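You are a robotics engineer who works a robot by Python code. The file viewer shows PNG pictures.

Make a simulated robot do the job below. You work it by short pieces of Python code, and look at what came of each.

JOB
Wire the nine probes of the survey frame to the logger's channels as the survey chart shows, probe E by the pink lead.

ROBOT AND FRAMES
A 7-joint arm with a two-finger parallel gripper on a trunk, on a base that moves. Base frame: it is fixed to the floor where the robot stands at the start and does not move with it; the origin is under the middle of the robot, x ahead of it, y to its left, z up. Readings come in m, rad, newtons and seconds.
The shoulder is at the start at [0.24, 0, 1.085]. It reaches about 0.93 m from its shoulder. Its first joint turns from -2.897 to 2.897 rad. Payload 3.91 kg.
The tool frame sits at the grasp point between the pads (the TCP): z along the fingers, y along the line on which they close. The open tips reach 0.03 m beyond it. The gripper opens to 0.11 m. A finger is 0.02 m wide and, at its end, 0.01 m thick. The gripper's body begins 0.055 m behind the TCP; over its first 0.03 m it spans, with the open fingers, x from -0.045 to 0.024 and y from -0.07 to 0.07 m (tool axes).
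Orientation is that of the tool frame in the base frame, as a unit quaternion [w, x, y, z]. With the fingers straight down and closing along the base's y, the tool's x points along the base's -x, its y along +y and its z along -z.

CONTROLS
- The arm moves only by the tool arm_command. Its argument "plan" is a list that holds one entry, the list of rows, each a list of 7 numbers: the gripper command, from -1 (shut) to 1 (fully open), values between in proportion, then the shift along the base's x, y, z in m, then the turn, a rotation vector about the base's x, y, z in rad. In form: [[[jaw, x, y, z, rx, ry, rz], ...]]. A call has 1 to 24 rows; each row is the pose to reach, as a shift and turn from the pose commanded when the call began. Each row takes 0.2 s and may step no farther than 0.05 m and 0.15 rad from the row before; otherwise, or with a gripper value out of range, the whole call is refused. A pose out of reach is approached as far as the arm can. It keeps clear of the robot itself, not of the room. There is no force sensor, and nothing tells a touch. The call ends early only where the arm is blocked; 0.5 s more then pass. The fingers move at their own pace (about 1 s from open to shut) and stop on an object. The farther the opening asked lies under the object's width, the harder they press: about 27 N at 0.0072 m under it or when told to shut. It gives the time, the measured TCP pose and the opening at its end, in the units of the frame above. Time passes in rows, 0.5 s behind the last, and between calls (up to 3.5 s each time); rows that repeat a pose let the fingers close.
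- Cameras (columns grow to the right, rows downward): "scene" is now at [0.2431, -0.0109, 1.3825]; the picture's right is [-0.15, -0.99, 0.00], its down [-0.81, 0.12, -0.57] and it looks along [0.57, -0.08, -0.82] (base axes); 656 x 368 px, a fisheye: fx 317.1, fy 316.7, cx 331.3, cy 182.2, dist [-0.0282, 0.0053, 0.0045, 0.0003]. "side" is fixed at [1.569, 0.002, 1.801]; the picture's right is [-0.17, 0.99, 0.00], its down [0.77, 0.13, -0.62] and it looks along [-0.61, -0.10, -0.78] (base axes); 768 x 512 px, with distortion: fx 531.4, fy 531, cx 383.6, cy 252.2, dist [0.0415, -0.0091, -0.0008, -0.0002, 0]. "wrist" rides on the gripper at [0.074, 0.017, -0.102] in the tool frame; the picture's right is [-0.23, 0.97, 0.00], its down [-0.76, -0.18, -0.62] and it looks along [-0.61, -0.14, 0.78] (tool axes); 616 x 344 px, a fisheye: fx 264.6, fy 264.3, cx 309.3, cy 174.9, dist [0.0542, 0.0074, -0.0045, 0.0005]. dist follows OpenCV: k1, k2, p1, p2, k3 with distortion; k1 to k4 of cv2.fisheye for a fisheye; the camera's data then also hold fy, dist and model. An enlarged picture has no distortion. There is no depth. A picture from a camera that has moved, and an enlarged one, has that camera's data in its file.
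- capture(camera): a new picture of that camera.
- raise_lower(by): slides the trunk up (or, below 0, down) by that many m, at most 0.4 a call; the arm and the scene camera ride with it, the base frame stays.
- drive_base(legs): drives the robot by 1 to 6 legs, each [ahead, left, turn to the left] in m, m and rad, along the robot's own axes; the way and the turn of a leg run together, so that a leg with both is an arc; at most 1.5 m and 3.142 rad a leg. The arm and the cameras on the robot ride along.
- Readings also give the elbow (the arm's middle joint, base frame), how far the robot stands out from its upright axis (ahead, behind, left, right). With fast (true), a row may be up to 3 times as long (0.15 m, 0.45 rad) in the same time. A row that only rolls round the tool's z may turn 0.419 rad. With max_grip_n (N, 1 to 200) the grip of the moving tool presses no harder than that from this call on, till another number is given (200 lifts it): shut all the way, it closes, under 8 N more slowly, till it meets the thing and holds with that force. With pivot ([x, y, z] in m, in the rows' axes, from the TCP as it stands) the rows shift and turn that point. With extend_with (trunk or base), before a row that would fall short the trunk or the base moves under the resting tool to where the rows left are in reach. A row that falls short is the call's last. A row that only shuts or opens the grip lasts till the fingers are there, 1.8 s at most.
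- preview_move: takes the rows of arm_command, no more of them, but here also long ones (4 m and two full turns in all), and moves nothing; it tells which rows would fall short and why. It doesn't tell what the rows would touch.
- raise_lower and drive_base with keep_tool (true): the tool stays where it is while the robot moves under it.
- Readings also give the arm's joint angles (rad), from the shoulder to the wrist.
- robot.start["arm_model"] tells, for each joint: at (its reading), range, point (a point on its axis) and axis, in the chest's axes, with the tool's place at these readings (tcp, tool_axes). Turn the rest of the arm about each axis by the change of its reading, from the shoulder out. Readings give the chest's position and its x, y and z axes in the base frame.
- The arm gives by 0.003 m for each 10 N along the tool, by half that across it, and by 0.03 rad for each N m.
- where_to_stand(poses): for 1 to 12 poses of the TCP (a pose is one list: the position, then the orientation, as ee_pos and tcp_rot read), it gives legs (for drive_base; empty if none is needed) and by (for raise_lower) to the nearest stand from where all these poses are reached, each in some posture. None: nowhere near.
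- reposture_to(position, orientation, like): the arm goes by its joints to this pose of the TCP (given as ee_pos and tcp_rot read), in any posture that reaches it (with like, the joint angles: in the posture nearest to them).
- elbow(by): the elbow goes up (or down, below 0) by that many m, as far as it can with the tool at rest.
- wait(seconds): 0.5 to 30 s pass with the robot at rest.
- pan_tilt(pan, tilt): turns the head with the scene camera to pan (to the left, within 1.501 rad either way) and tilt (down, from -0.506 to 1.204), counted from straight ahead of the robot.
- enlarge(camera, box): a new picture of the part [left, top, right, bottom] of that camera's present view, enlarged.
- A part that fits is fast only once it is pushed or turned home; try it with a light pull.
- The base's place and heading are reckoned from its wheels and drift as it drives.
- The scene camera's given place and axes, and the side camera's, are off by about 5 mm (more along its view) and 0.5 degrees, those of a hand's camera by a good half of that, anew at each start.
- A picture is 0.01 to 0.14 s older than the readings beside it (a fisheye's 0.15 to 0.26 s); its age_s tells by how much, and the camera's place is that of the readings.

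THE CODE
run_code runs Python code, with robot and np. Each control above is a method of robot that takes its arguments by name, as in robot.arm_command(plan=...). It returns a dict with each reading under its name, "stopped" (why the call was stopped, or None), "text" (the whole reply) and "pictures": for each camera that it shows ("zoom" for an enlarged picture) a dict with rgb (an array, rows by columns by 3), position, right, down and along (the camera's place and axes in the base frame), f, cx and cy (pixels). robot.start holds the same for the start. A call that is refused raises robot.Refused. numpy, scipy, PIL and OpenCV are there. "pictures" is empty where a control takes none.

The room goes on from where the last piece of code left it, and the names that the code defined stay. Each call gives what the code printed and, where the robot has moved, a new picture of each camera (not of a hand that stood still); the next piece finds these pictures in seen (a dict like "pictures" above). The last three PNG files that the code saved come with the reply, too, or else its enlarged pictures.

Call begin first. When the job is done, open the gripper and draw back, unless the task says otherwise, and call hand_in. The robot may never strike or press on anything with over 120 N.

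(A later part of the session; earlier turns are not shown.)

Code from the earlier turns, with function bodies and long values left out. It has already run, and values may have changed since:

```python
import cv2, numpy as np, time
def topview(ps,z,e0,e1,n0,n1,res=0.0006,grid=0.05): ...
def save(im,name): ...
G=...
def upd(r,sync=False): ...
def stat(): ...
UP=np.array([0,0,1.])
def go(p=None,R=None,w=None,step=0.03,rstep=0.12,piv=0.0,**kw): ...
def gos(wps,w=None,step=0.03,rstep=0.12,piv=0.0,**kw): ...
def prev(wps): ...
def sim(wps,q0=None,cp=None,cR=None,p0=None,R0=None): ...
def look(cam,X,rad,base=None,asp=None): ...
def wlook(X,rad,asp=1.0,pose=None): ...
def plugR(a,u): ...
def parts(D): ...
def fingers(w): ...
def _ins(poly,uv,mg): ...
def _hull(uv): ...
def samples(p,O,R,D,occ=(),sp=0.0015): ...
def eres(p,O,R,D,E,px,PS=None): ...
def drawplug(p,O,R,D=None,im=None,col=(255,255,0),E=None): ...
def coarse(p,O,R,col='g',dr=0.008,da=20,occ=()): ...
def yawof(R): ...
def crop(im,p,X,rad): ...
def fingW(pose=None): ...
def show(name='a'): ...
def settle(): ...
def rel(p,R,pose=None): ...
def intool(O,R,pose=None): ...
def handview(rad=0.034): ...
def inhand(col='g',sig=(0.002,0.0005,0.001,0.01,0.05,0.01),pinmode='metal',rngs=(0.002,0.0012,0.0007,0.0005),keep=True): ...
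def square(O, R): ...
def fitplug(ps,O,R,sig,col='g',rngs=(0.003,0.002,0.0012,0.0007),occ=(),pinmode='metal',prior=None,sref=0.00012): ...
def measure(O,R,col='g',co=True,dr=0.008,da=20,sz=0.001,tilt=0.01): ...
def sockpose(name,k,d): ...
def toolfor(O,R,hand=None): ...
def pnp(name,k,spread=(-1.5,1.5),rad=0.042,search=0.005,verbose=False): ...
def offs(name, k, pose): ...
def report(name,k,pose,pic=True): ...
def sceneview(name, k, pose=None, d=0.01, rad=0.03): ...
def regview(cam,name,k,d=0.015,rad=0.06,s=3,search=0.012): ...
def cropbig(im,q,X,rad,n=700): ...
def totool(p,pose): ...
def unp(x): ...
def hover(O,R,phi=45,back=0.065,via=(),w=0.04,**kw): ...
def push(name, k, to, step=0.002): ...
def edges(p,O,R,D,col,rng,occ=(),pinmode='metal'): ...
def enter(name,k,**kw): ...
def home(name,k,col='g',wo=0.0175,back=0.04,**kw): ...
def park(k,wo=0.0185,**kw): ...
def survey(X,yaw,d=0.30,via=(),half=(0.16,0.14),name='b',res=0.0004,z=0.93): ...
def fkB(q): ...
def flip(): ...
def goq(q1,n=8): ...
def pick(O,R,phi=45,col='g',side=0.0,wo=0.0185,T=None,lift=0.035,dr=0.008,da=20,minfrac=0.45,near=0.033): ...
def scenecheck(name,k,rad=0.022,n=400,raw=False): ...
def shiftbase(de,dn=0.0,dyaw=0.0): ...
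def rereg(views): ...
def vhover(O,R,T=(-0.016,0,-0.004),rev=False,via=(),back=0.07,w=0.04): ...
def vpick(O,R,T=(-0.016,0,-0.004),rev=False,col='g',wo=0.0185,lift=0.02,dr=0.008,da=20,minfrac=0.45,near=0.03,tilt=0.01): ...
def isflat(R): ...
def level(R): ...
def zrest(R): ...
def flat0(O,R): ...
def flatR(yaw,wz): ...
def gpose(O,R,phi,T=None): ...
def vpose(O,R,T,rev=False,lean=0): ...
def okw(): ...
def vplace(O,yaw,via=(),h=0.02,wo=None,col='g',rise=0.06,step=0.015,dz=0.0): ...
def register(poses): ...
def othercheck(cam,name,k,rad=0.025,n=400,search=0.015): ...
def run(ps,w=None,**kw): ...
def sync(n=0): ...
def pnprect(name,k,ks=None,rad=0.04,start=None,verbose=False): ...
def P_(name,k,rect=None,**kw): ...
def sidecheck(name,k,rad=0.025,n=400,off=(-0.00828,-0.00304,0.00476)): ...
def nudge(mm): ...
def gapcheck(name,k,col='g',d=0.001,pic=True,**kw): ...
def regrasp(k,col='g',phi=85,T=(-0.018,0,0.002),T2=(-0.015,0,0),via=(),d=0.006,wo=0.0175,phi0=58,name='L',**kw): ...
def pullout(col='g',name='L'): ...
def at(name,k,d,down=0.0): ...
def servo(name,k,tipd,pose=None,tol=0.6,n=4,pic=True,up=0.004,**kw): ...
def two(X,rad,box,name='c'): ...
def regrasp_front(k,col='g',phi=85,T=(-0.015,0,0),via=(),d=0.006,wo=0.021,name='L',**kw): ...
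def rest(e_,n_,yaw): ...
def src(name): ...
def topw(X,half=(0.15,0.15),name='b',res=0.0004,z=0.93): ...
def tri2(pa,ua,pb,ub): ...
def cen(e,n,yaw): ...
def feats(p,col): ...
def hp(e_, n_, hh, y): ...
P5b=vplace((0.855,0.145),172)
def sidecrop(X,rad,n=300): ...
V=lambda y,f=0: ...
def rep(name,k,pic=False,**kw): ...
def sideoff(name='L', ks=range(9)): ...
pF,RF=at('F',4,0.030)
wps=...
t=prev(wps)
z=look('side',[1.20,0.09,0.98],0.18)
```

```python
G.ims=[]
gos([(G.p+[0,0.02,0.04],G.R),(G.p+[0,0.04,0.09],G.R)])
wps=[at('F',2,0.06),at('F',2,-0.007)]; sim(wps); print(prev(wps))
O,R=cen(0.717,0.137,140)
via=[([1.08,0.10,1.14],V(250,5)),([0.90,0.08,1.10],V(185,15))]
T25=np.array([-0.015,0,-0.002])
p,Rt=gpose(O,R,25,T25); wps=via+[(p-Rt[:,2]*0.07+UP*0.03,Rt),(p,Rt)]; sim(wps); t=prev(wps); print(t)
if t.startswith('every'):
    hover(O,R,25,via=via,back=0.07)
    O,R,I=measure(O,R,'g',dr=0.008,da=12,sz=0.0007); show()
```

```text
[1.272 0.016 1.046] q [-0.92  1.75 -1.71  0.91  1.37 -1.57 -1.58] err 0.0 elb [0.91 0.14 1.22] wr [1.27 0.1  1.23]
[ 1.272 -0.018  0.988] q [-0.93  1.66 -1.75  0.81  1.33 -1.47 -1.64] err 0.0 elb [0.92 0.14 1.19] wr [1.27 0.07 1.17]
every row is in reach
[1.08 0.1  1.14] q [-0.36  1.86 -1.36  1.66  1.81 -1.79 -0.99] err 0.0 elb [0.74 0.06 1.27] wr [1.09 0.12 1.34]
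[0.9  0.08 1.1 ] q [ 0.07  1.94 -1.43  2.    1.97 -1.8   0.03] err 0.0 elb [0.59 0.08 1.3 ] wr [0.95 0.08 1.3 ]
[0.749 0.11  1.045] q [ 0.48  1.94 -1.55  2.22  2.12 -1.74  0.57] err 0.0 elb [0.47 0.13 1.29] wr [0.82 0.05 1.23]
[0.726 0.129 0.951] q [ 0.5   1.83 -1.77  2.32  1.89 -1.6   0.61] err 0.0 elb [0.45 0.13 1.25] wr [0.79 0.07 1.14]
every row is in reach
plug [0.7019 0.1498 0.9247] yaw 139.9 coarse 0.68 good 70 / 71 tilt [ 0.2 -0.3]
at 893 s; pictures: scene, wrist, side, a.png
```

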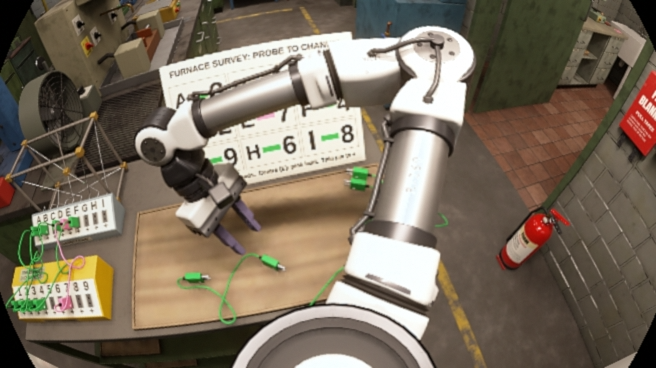

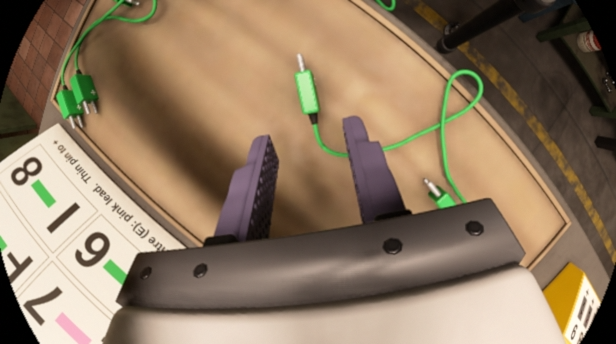

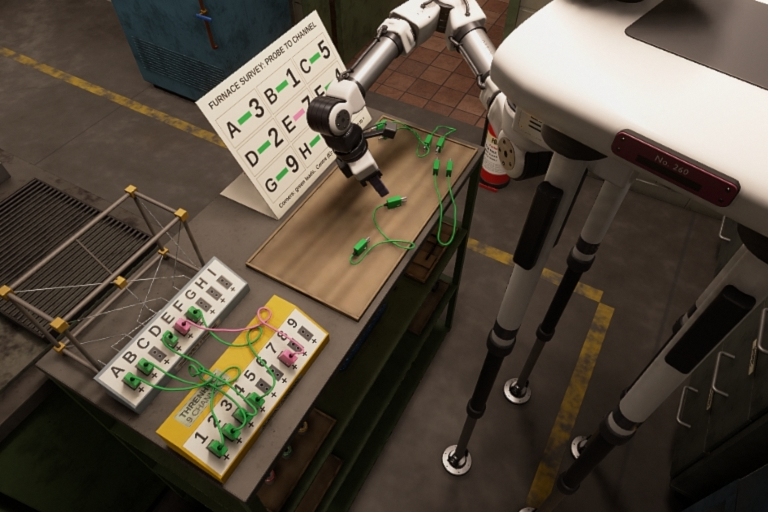

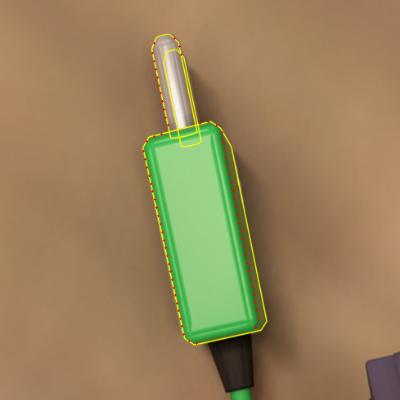

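```python
G.ims=[]
O,R=pick(O,R,25,'g',T=T25,lift=0.012); G.zgrasp=G.p[2]-0.012; G.ims=G.ims[-1:]
P5a=vplace((0.785,0.075),185,via=[(0.735,0.10,0.015,160)],h=0.012,step=0.012)
z=look('side',[0.83,0.13,0.94],0.14); save(z['rgb'],'b'); show()
```

```text
plug [0.7019 0.1498 0.9247] yaw 139.9 coarse 0.72 good 70 / 71 tilt [ 0.1 -0.4]
plug [0.7017 0.1494 0.9245] yaw 140.1 coarse 0.69 good 41 / 64 tilt [0.2 0.1]
t 897.3 p [0.7233 0.1339 0.9516] err_mm [0.6 1.9 0.5] rot_deg [-0.23  0.45 -0.04] w 0.0188 q [ 0.51  1.82 -1.75  2.34  1.88 -1.62  0.62] elb [0.45 0.13 1.24] chestz 1.162
plug [0.7012 0.1497 0.9248] yaw 140.6 coarse 0.61 good 34 / 52 tilt [-0.9  0.1]
before grip [13.9151 -1.1476 35.6396]
in hand [13.8943 -0.2062 35.5056] phi 24.2 d [-0.07  0.15 -0.01 -0.07 -0.44  0.21] sd [0.08 0.09 0.47 0.27 0.49 0.22] good 21 / 33 w 0.0119
plug [0.7847 0.0749 0.9262] yaw -175.6 coarse 0.59 good 51 / 55 tilt [-0.6  0.1]
at 906 s; pictures: scene, wrist, side, b.png, a.png
```

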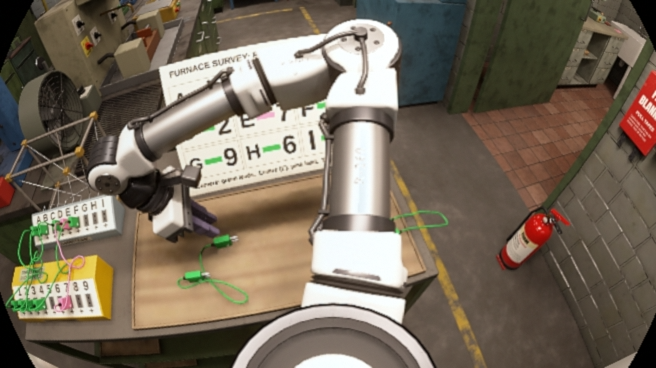

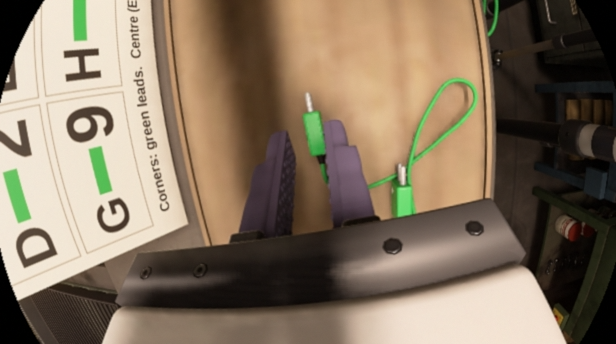

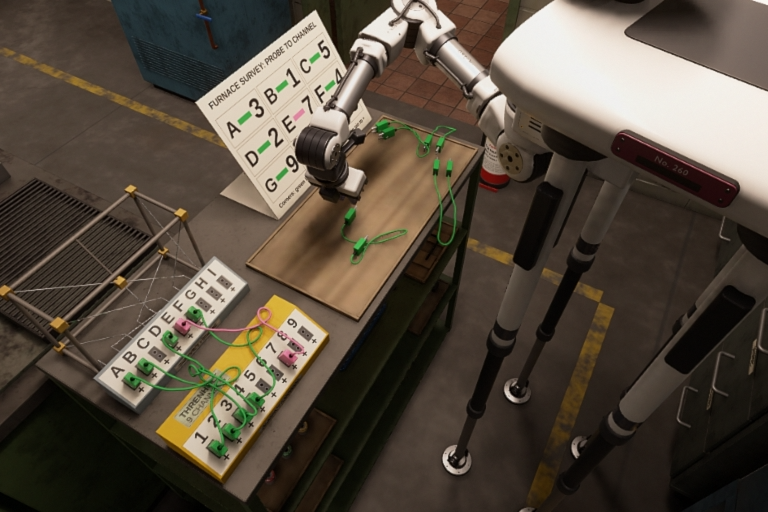

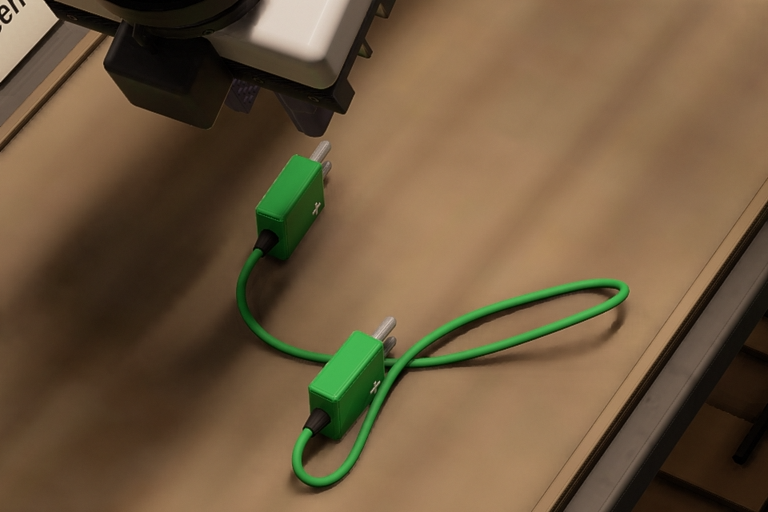

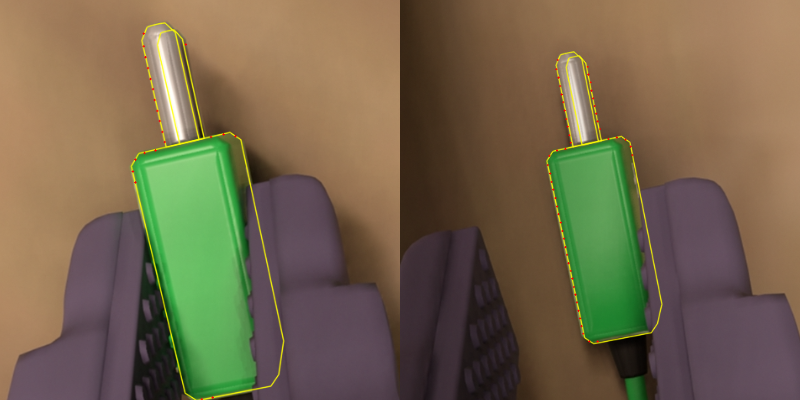

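```python
G.ims=[]
O,R=P5b
go(G.p+UP*0.03)
hover(O,R,45)
O,R,I=measure(O,R,'g',dr=0.008,da=12,sz=0.0007)
z=look('scene',[0.87,0.15,0.925],0.045); save(z['rgb'],'b'); show()
```

```text
plug [0.8506 0.139  0.9254] yaw 178.4 coarse 0.55 good 62 / 79 tilt [ 0.4 -0.2]
at 908 s; pictures: scene, wrist, side, b.png, a.png
```

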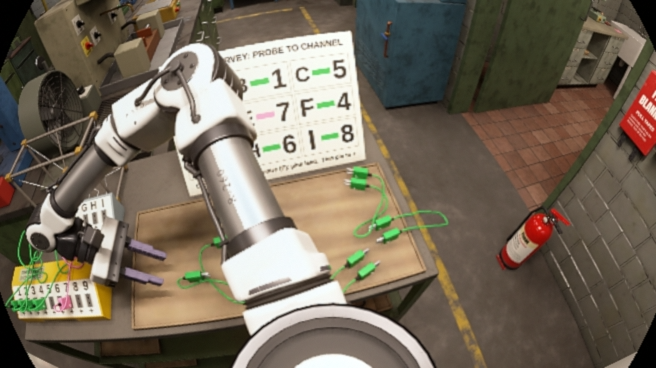

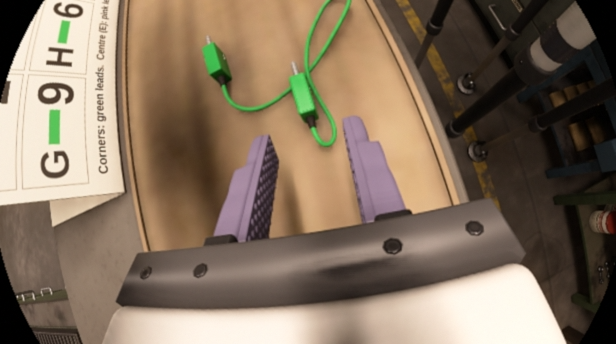

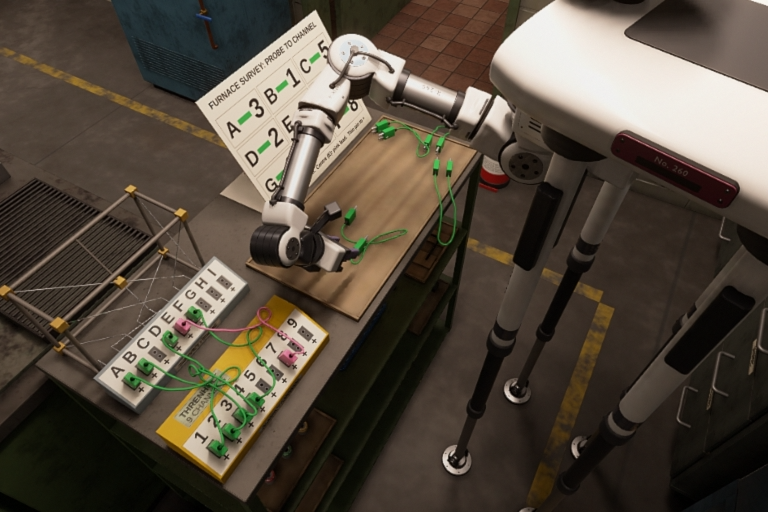

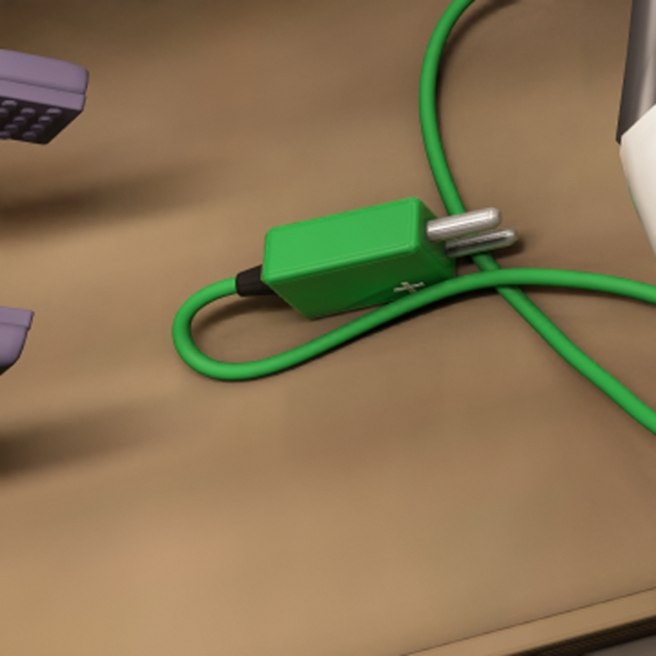

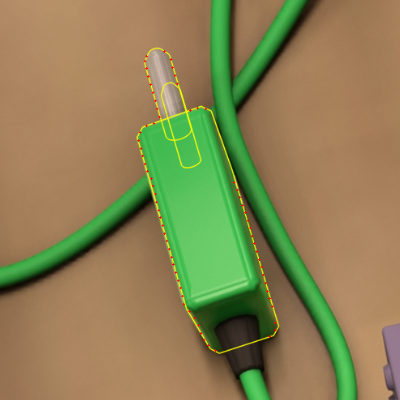

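```python
G.ims=[]
O,R=pick(O,R,45,'g',T=np.array([-0.014,0,0.003]),lift=0.02); G.ims=G.ims[-1:]
wps=[([0.94,0.145,0.99],V(200,35)),([0.995,0.175,1.02],V(240,15)),([1.06,0.205,1.045],V(265,-10)),at('L',8,0.045),at('L',8,0.030)]
sim(wps); t=prev(wps); print(t)
gos(wps[:2],step=0.012); sidecrop([0.88,0.13,0.94],0.14,400)
gos(wps[2:],step=0.012); settle(); sidecrop([0.92,0.13,0.94],0.14,400)
report('L',8,P_('L',8,spread=(-1,-3))); show()
```

```text
plug [0.8507 0.1391 0.9255] yaw 178.4 coarse 0.66 good 62 / 79 tilt [ 0.3 -0.2]
plug [0.8501 0.1387 0.9251] yaw 178.3 coarse 0.56 good 46 / 63 tilt [-0.2 -0. ]
t 912.8 p [0.8854 0.1361 0.9509] err_mm [ 0.5 -1.7  1.8] rot_deg [-0.56  0.35  0.31] w 0.0189 q [-0.3   1.86 -1.96  1.97  1.98 -1.86  0.35] elb [0.71 0.06 1.25] chestz 1.162
plug [0.8495 0.14   0.925 ] yaw 178.5 coarse 0.60 good 40 / 50 tilt [-0.4 -0. ]
before grip [ 7.6     1.9585 42.9787]
in hand [ 7.7612 -0.1455 42.6556] phi 44.5 d [-0.11  0.07  0.27  0.08 -0.27  0.28] sd [0.21 0.1  0.51 0.27 0.6  0.19] good 24 / 31 w 0.0119
[0.94  0.145 0.99 ] q [-0.34  1.89 -1.79  2.03  1.85 -1.85  0.12] err 0.0 elb [0.73 0.06 1.27] wr [1.05 0.19 1.16]
[0.995 0.175 1.02 ] q [-0.26  1.82 -1.54  2.16  1.68 -1.69 -0.47] err 0.0 elb [0.7  0.05 1.25] wr [1.02 0.22 1.22]
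[1.06  0.205 1.045] q [-0.32  1.64 -1.39  1.96  1.85 -1.62 -1.02] err 0.0 elb [0.72 0.04 1.19] wr [1.06 0.17 1.25]
[1.11  0.19  1.036] q [-0.43  1.6  -1.41  1.73  1.88 -1.63 -1.19] err 0.0 elb [0.76 0.05 1.18] wr [1.11 0.14 1.23]
[1.109 0.183 1.023] q [-0.42  1.58 -1.43  1.72  1.86 -1.62 -1.22] err 0.0 elb [0.76 0.05 1.17] wr [1.11 0.13 1.22]
every row is in reach
tip [-1.3   1.23 15.97] ang [ 0.2 -0.1 -0.2] holes 7 rms 0.03 sd [0.16 0.1  0.38]
at 922 s; pictures: scene, wrist, side, a.png
```

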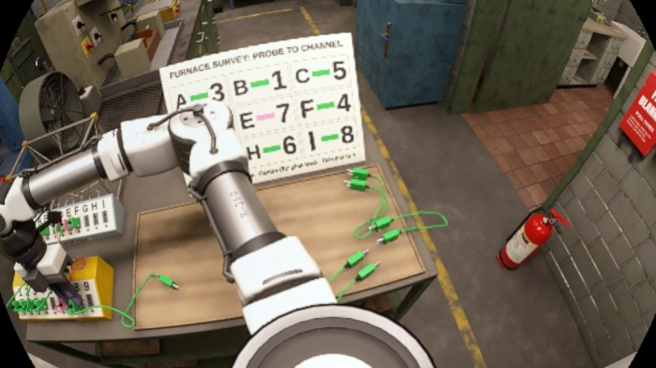

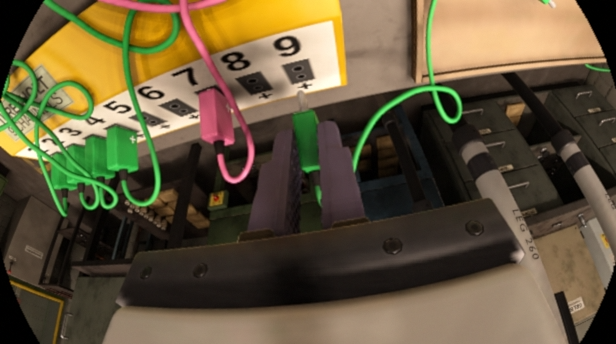

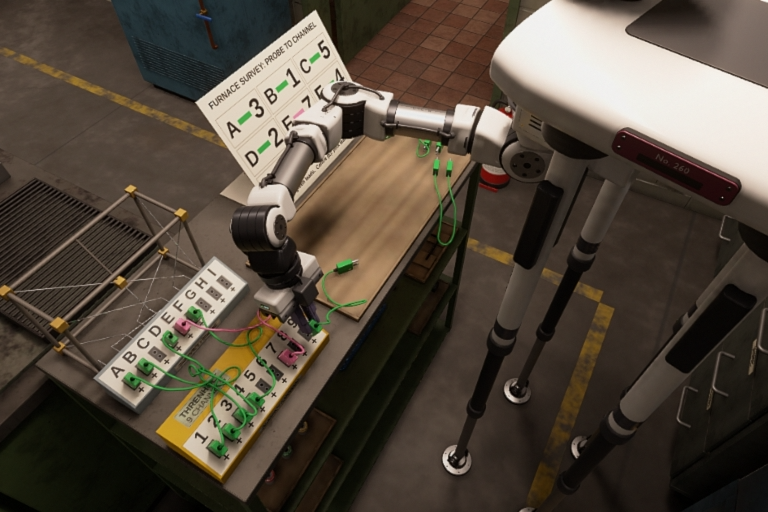

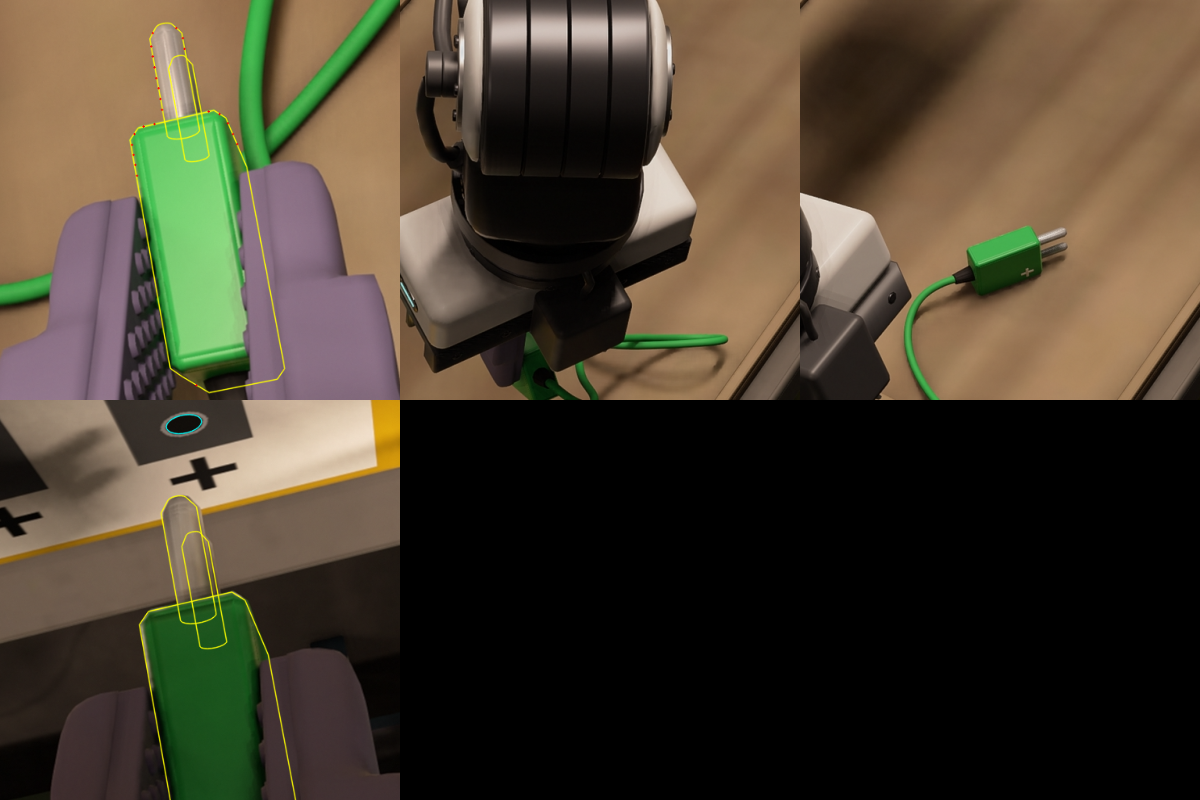

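```python
G.ims=[]
r=robot.pan_tilt(pan=0.45,tilt=0.85); upd(r)
servo('L',8,0.003,None,spread=(-1,-3))
scenecheck('L',8,raw=True)
sidecheck('L',8,off=G.soff); show()
```

```text
tip [-0.24  0.27  3.38] ang [ 0.2 -0.1 -0.1] holes 6 rms 0.03 sd [0.22 0.16 0.48]
tip [-0.24  0.27  3.38] ang [ 0.2 -0.1 -0.1] holes 6 rms 0.03 sd [0.22 0.16 0.48]
at 925 s; pictures: scene, wrist, side, a.png
```

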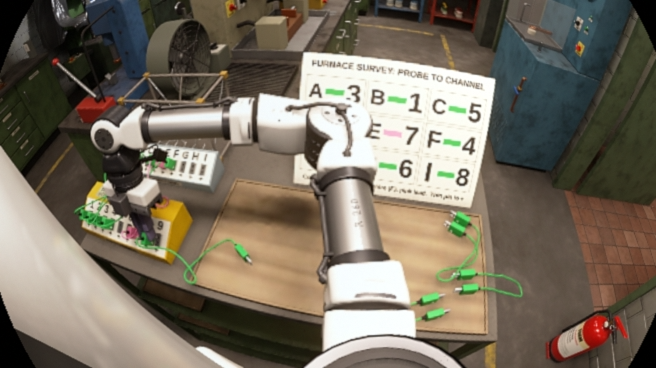

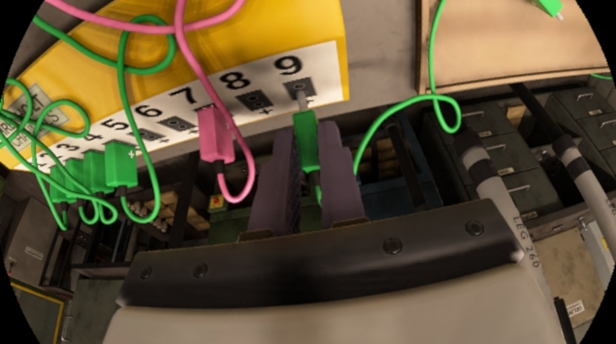

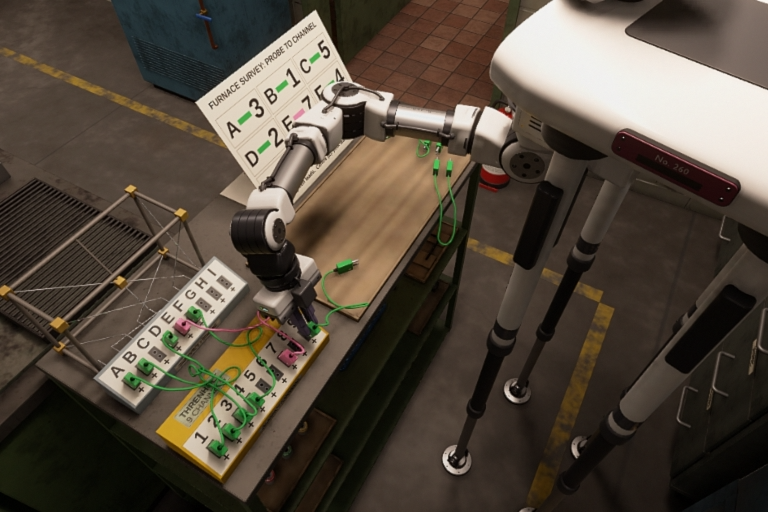

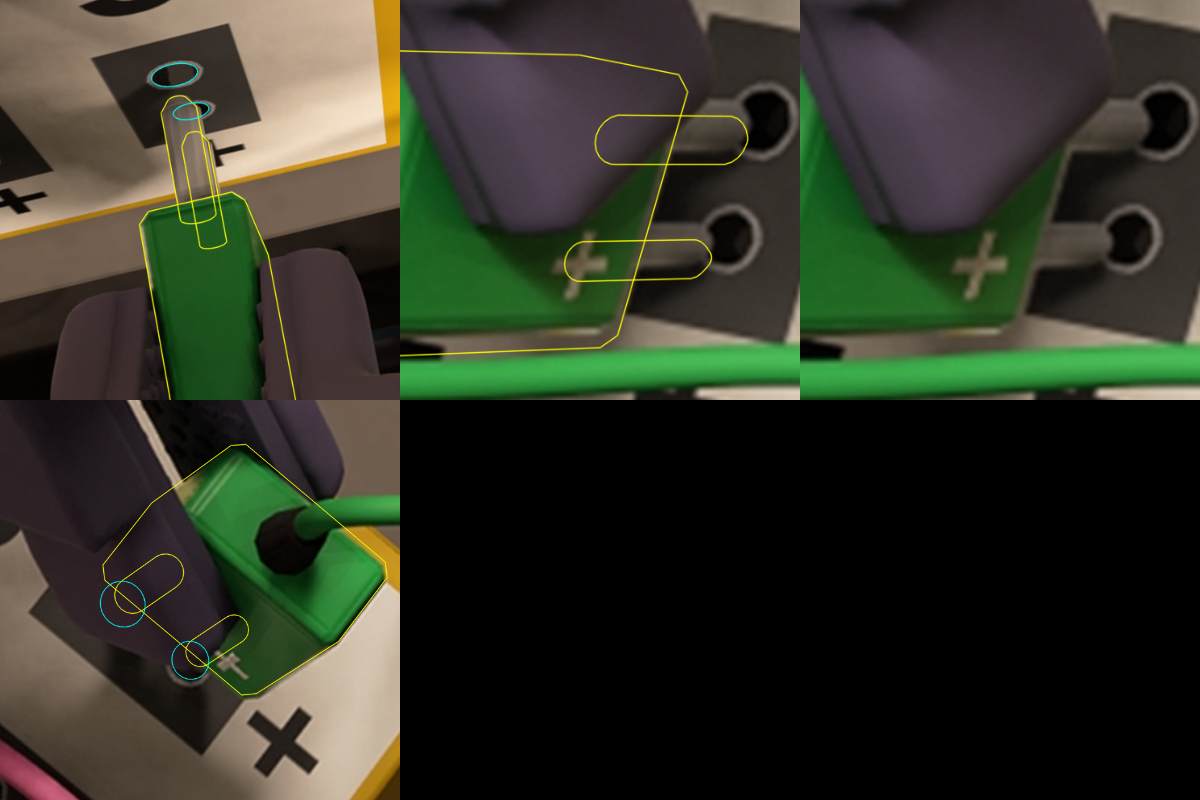

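```python
G.ims=[]
park(8,spread=(-1,-3))
p=look('side',[0.93,0.14,0.93],0.12); p['position']=p['position']+G.soff
save(topview([p],0.93,0.84,1.06,0.04,0.26,0.0004,0.02),'b')
```

```text
cmd 5.5 tip [-0.16  0.33 -4.71] ang [ 0.2 -0.  -0.1] holes 6 rms 0.03 sd [0.23 0.17 0.47]
tip [-0.03  0.57 -8.43] ang [ 0.2  0.1 -0.1] holes 6 rms 0.03 sd [0.24 0.17 0.47]
at 931 s; pictures: scene, wrist, side, b.png
```

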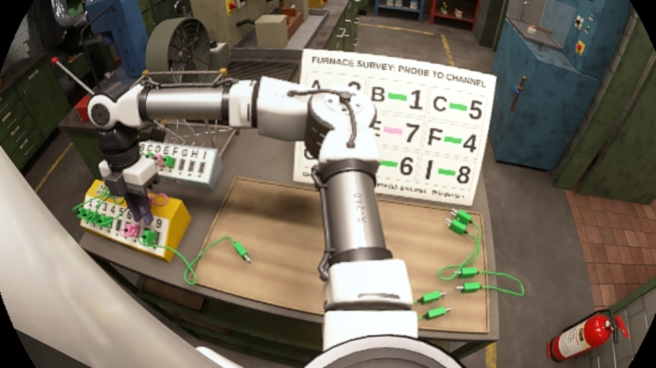

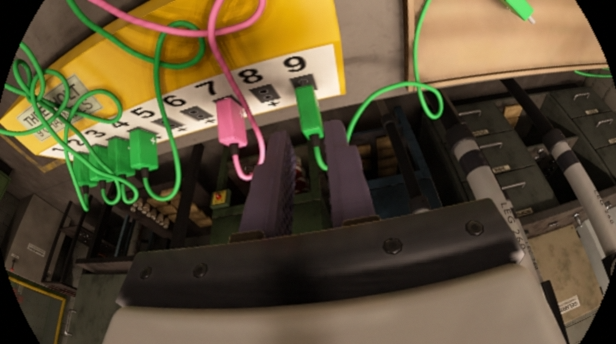

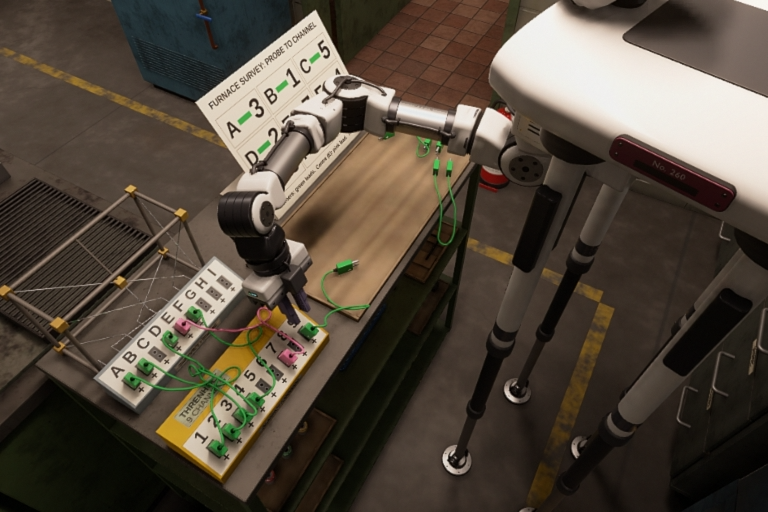

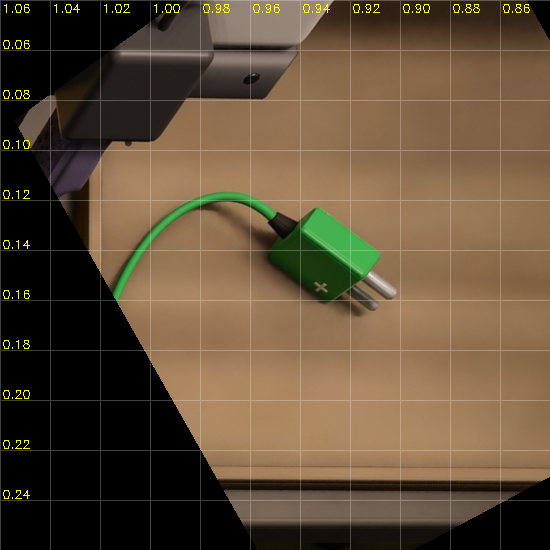

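```python
G.ims=[]
O,R=rest(0.915,0.148,143)
via=[([1.08,0.16,1.10],V(250,-5)),([1.0,0.13,1.09],V(190,15))]
p,Rt=gpose(O,R,45); wps=via+[(p-Rt[:,2]*0.065+UP*0.03,Rt),(p,Rt)]; sim(wps); t=prev(wps); print(t)
hover(O,R,45,via=via)
O,R,I=measure(O,R,'g',dr=0.012,da=15,sz=0.0007)
if I['good']>0.6*I['tot']:
    O,R=pick(O,R,45,'g'); stat()
z=look('scene',[1.22,0.17,0.98],0.07); save(z['rgb'],'b')
z=look('side',[1.22,0.16,0.98],0.09); save(z['rgb'],'c'); show()
```

```text
[1.08 0.16 1.1 ] q [-0.33  1.82 -1.38  1.8   1.93 -1.64 -0.88] err 0.0 elb [0.73 0.06 1.25] wr [1.07 0.14 1.3 ]
[1.   0.13 1.09] q [-0.24  2.02 -1.54  1.87  2.03 -1.73  0.09] err 0.0 elb [0.7  0.08 1.31] wr [1.05 0.14 1.29]
[0.98  0.099 1.021] q [-0.42  1.93 -1.95  1.49  2.4  -1.91  0.58] err 0.0 elb [0.75 0.07 1.27] wr [1.1  0.01 1.17]
[0.943 0.127 0.945] q [-0.34  1.83 -1.99  1.67  2.3  -1.77  0.65] err 0.0 elb [0.73 0.05 1.23] wr [1.06 0.04 1.09]
every row is in reach
plug [0.9147 0.149  0.925 ] yaw 142.7 coarse 0.69 good 68 / 79 tilt [3.3 0.1]
plug [0.9148 0.149  0.925 ] yaw 142.7 coarse 0.73 good 68 / 79 tilt [3.3 0.1]
plug [0.9146 0.1487 0.924 ] yaw 142.6 coarse 0.65 good 58 / 68 tilt [-0.8 -0.1]
t 940.9 p [0.9454 0.1253 0.9475] err_mm [ 3.1 -3.1  2.4] rot_deg [-0.03  0.33  0.35] w 0.0188 q [-0.32  1.79 -1.95  1.66  2.27 -1.79  0.68] elb [0.72 0.05 1.22] chestz 1.156
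plug [0.9146 0.1482 0.9241] yaw 142.7 coarse 0.62 good 34 / 53 tilt [-0.3  0. ]
before grip [ 9.9353 -0.8355 41.3111]
in hand [10.363  -0.2374 40.7994] phi 44.3 d [-0.06  0.15  0.46 -0.04 -0.72  0.32] sd [0.3  0.11 0.67 0.27 0.65 0.19] good 23 / 32 w 0.0118
t 943.4 p [0.9447 0.1274 0.9816] err_mm [ 2.4 -1.   1.5] rot_deg [-0.01  0.48  0.32] w 0.0118 q [-0.31  1.85 -1.91  1.68  2.33 -1.83  0.68] elb [0.72 0.06 1.24] chestz 1.154
at 943 s; pictures: scene, wrist, side, b.png, c.png, a.png
```

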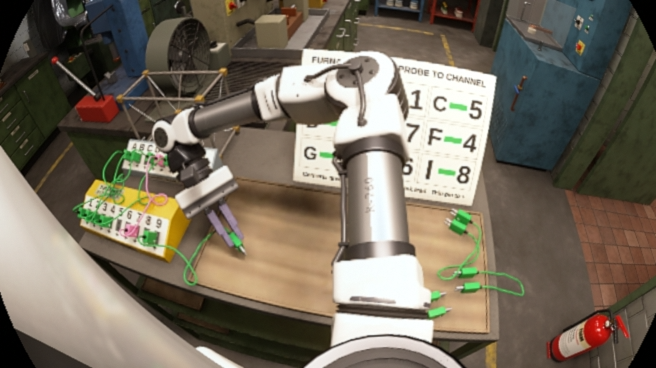

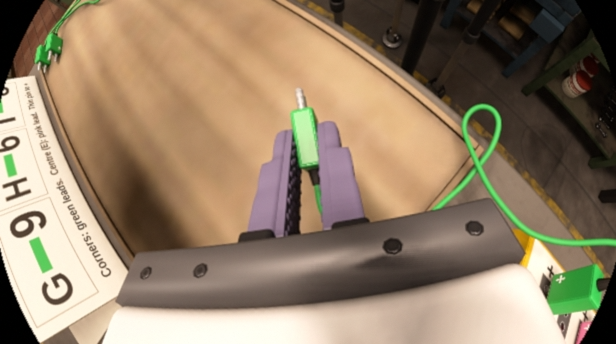

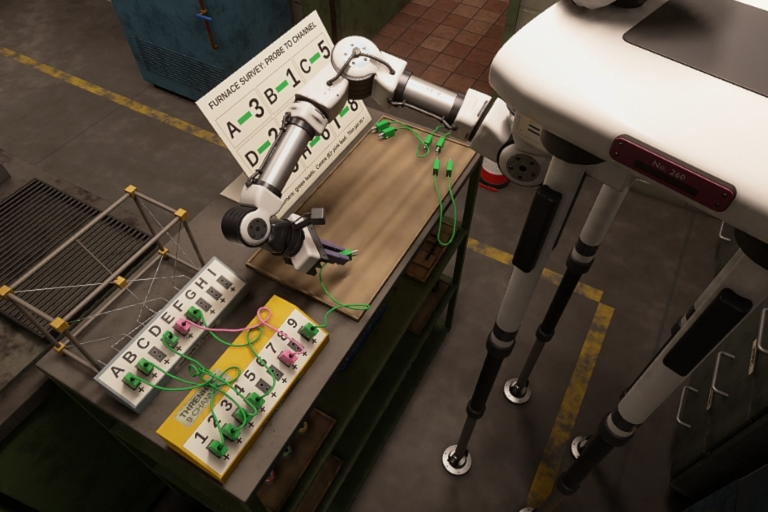

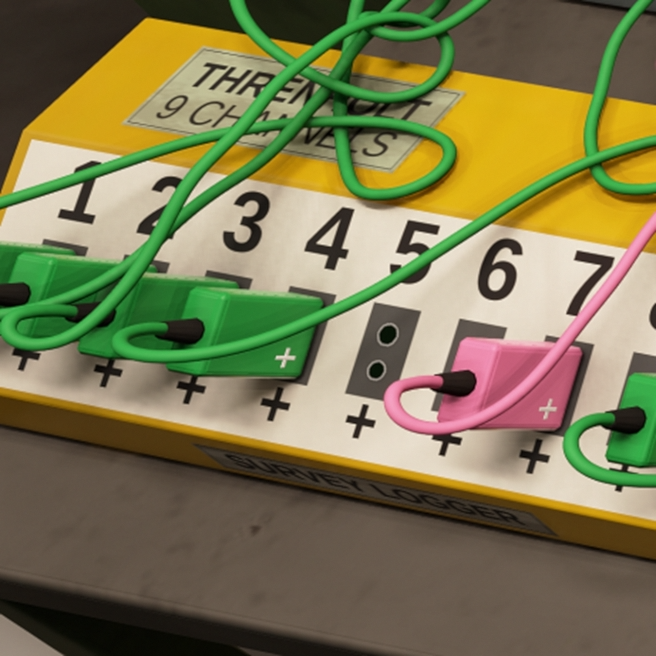

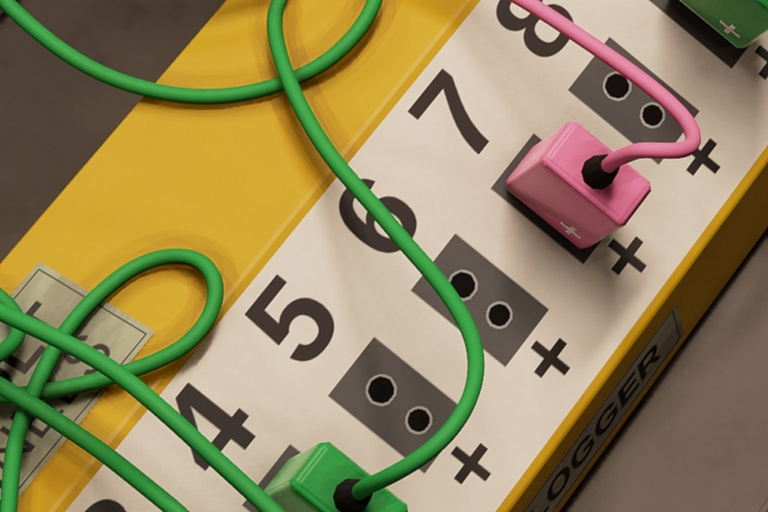

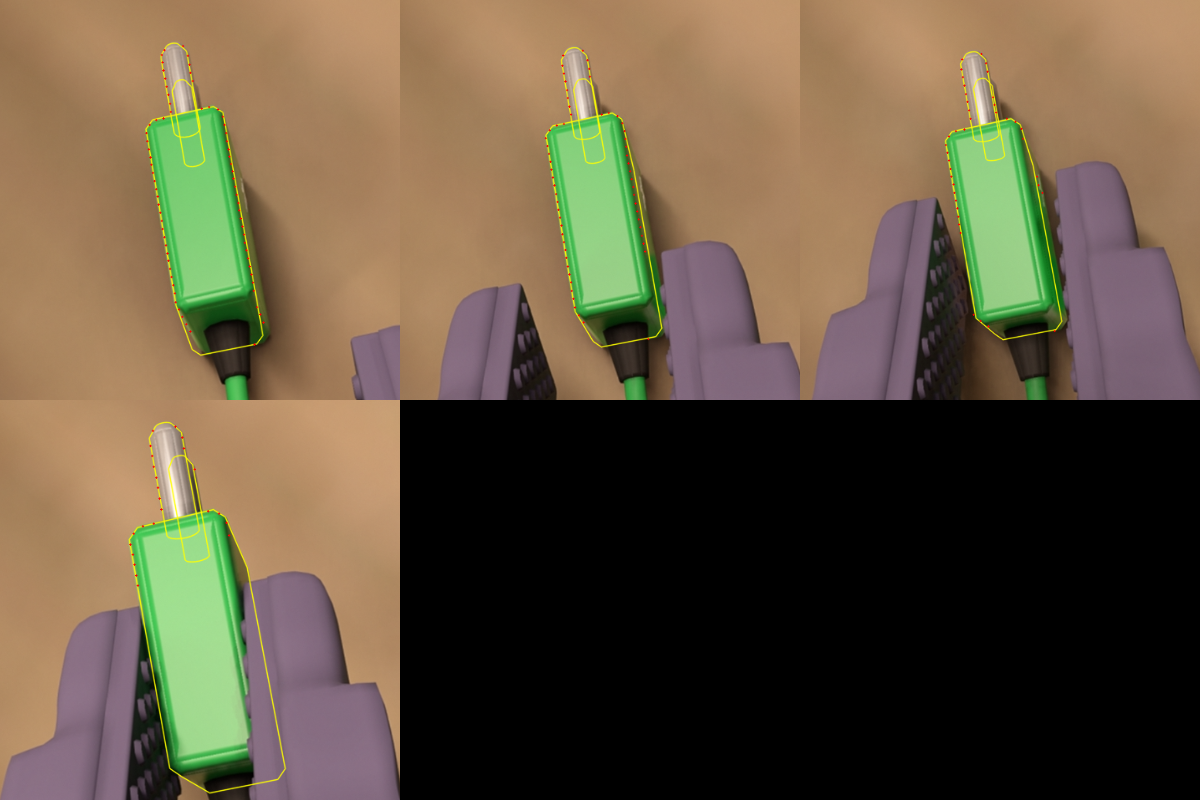

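```python
G.ims=[]
wps=[([1.0,0.17,1.06],V(185,20)),([1.08,0.25,1.10],V(235,0)),([1.19,0.26,1.08],V(270,-12)),at('L',5,0.045,0.045),at('L',5,0.028,0.04),at('L',5,0.025)]
sim(wps); t=prev(wps); print(t)
gos(wps[:4],step=0.02); gos(wps[4:],step=0.01); settle(); sidecrop([1.22,0.18,0.99],0.09,400)
report('L',5,P_('L',5,spread=(0,2)))
z=look('scene',[1.20,0.19,0.97],0.09); save(z['rgb'],'b'); show()
```

```text
[1.   0.17 1.06] q [-0.33  1.97 -1.59  1.92  2.05 -1.75  0.29] err 0.0 elb [0.73 0.07 1.29] wr [1.07 0.18 1.25]
[1.08 0.25 1.1 ] q [-0.45  1.87 -1.37  1.94  1.92 -1.64 -0.35] err 0.0 elb [0.77 0.07 1.27] wr [1.08 0.25 1.3 ]
[1.19 0.26 1.08] q [-0.72  1.71 -1.39  1.53  1.89 -1.67 -1.1 ] err 0.0 elb [0.86 0.1  1.21] wr [1.19 0.22 1.28]
[1.2   0.231 1.012] q [-0.7   1.59 -1.45  1.47  1.84 -1.6  -1.2 ] err 0.0 elb [0.85 0.09 1.17] wr [1.2  0.18 1.21]
[1.2   0.218 1.   ] q [-0.69  1.58 -1.47  1.45  1.82 -1.59 -1.23] err 0.0 elb [0.85 0.09 1.16] wr [1.2  0.16 1.2 ]
[1.199 0.182 1.017] q [-0.67  1.6  -1.45  1.37  1.84 -1.64 -1.32] err 0.0 elb [0.84 0.09 1.17] wr [1.2  0.13 1.21]
every row is in reach
tip [-2.04  2.32 10.48] ang [ 0.4  0.2 -0.2] holes 5 rms 0.02 sd [0.13 0.11 0.27]
at 952 s; pictures: scene, wrist, side, b.png, a.png
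```

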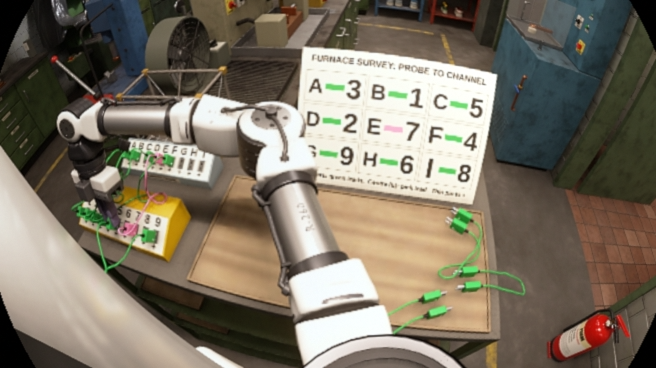

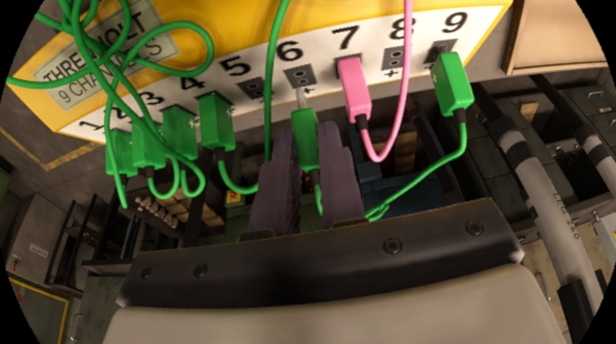

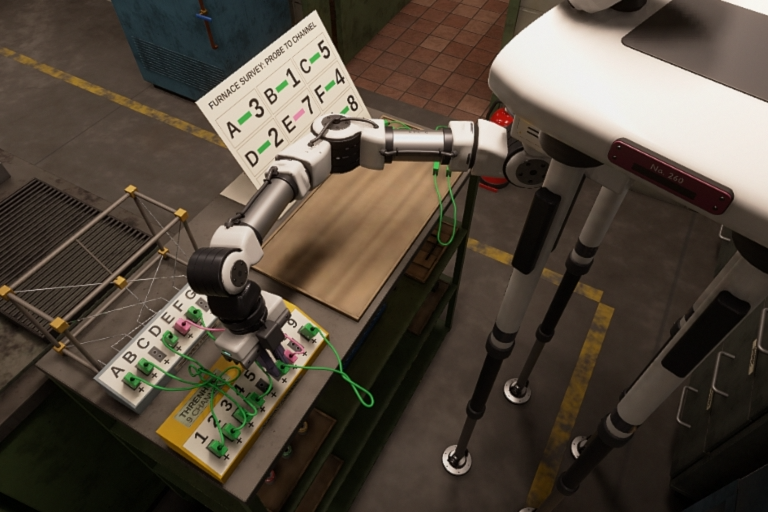

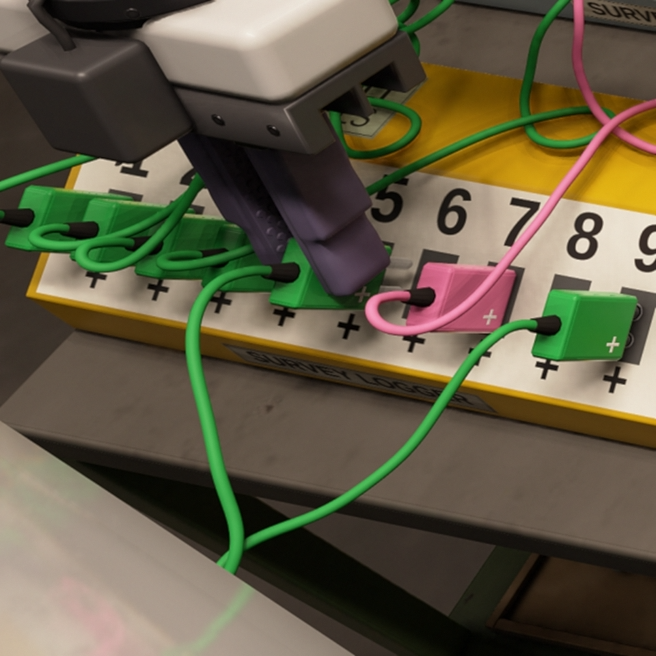

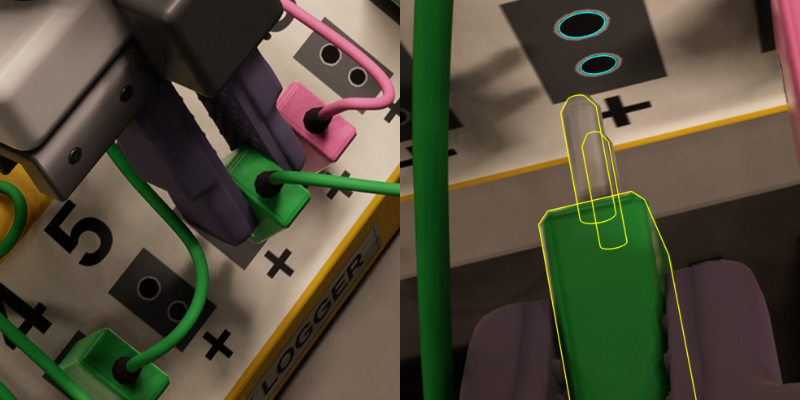

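```python
G.ims=[]
p,Rt=rel(*at('L',5,0.020),G.pose); go(p,G.R,step=0.005)
p,Rt=rel(*at('L',4,0.020),G.pose) if False else (G.p-G.pan['L'][1][:,0]*0.03*np.sign(-G.pan['L'][1][0,0]),G.R)
print(G.p,p)
go(p,Rt,step=0.004); settle(); sidecrop([1.23,0.18,0.99],0.07,400)
report('L',4,P_('L',4,spread=(0,2)))
z=look('scene',[1.23,0.18,0.97],0.06); save(z['rgb'],'b'); show()
```

```text
[1.1975 0.1805 1.0116] [1.2275 0.1801 1.0115]
tip [ 1.36 -1.46  6.13] ang [ 0.3  0.2 -0.2] holes 6 rms 0.02 sd [0.13 0.09 0.3 ]
at 955 s; pictures: scene, wrist, side, b.png, a.png
```

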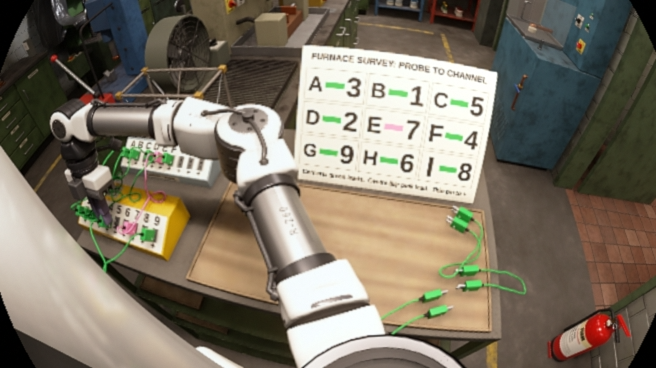

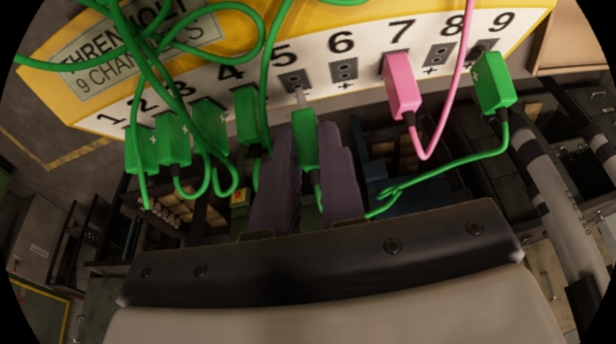

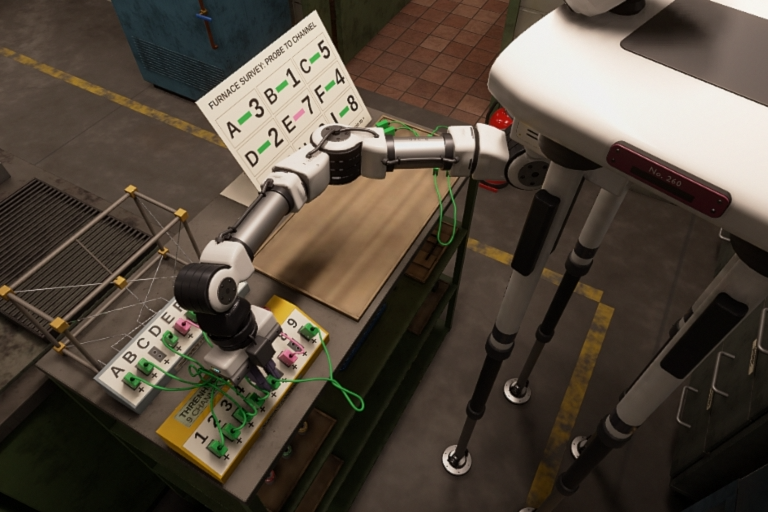

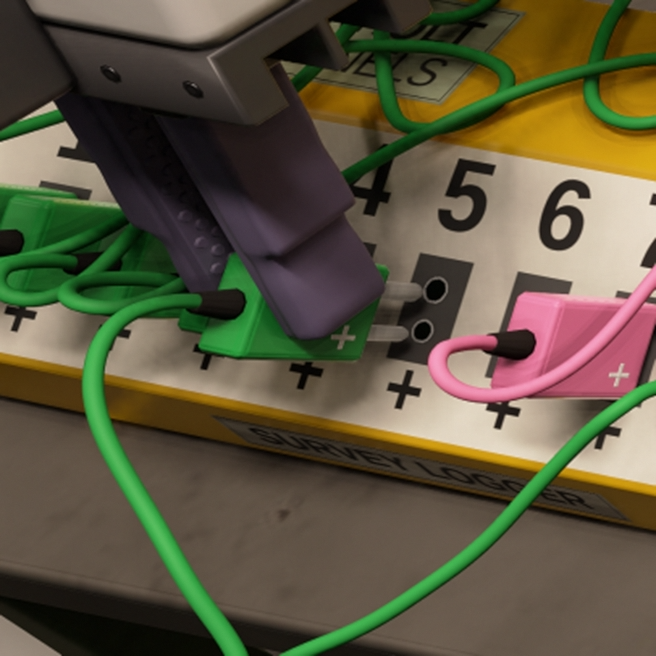

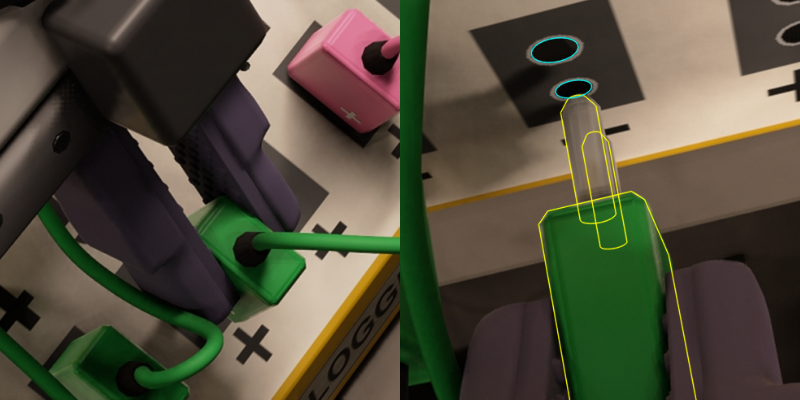

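```python
G.ims=[]
servo('L',4,0.003,None,spread=(0,2),up=0.003)
scenecheck('L',4,raw=True); show()
```

```text
tip [-0.05 -0.06  2.33] ang [ 0.2  0.2 -0.2] holes 4 rms 0.03 sd [0.21 0.12 0.43]
tip [-0.05 -0.06  2.33] ang [ 0.2  0.2 -0.2] holes 4 rms 0.03 sd [0.21 0.12 0.43]
at 957 s; pictures: scene, wrist, side, a.png
```

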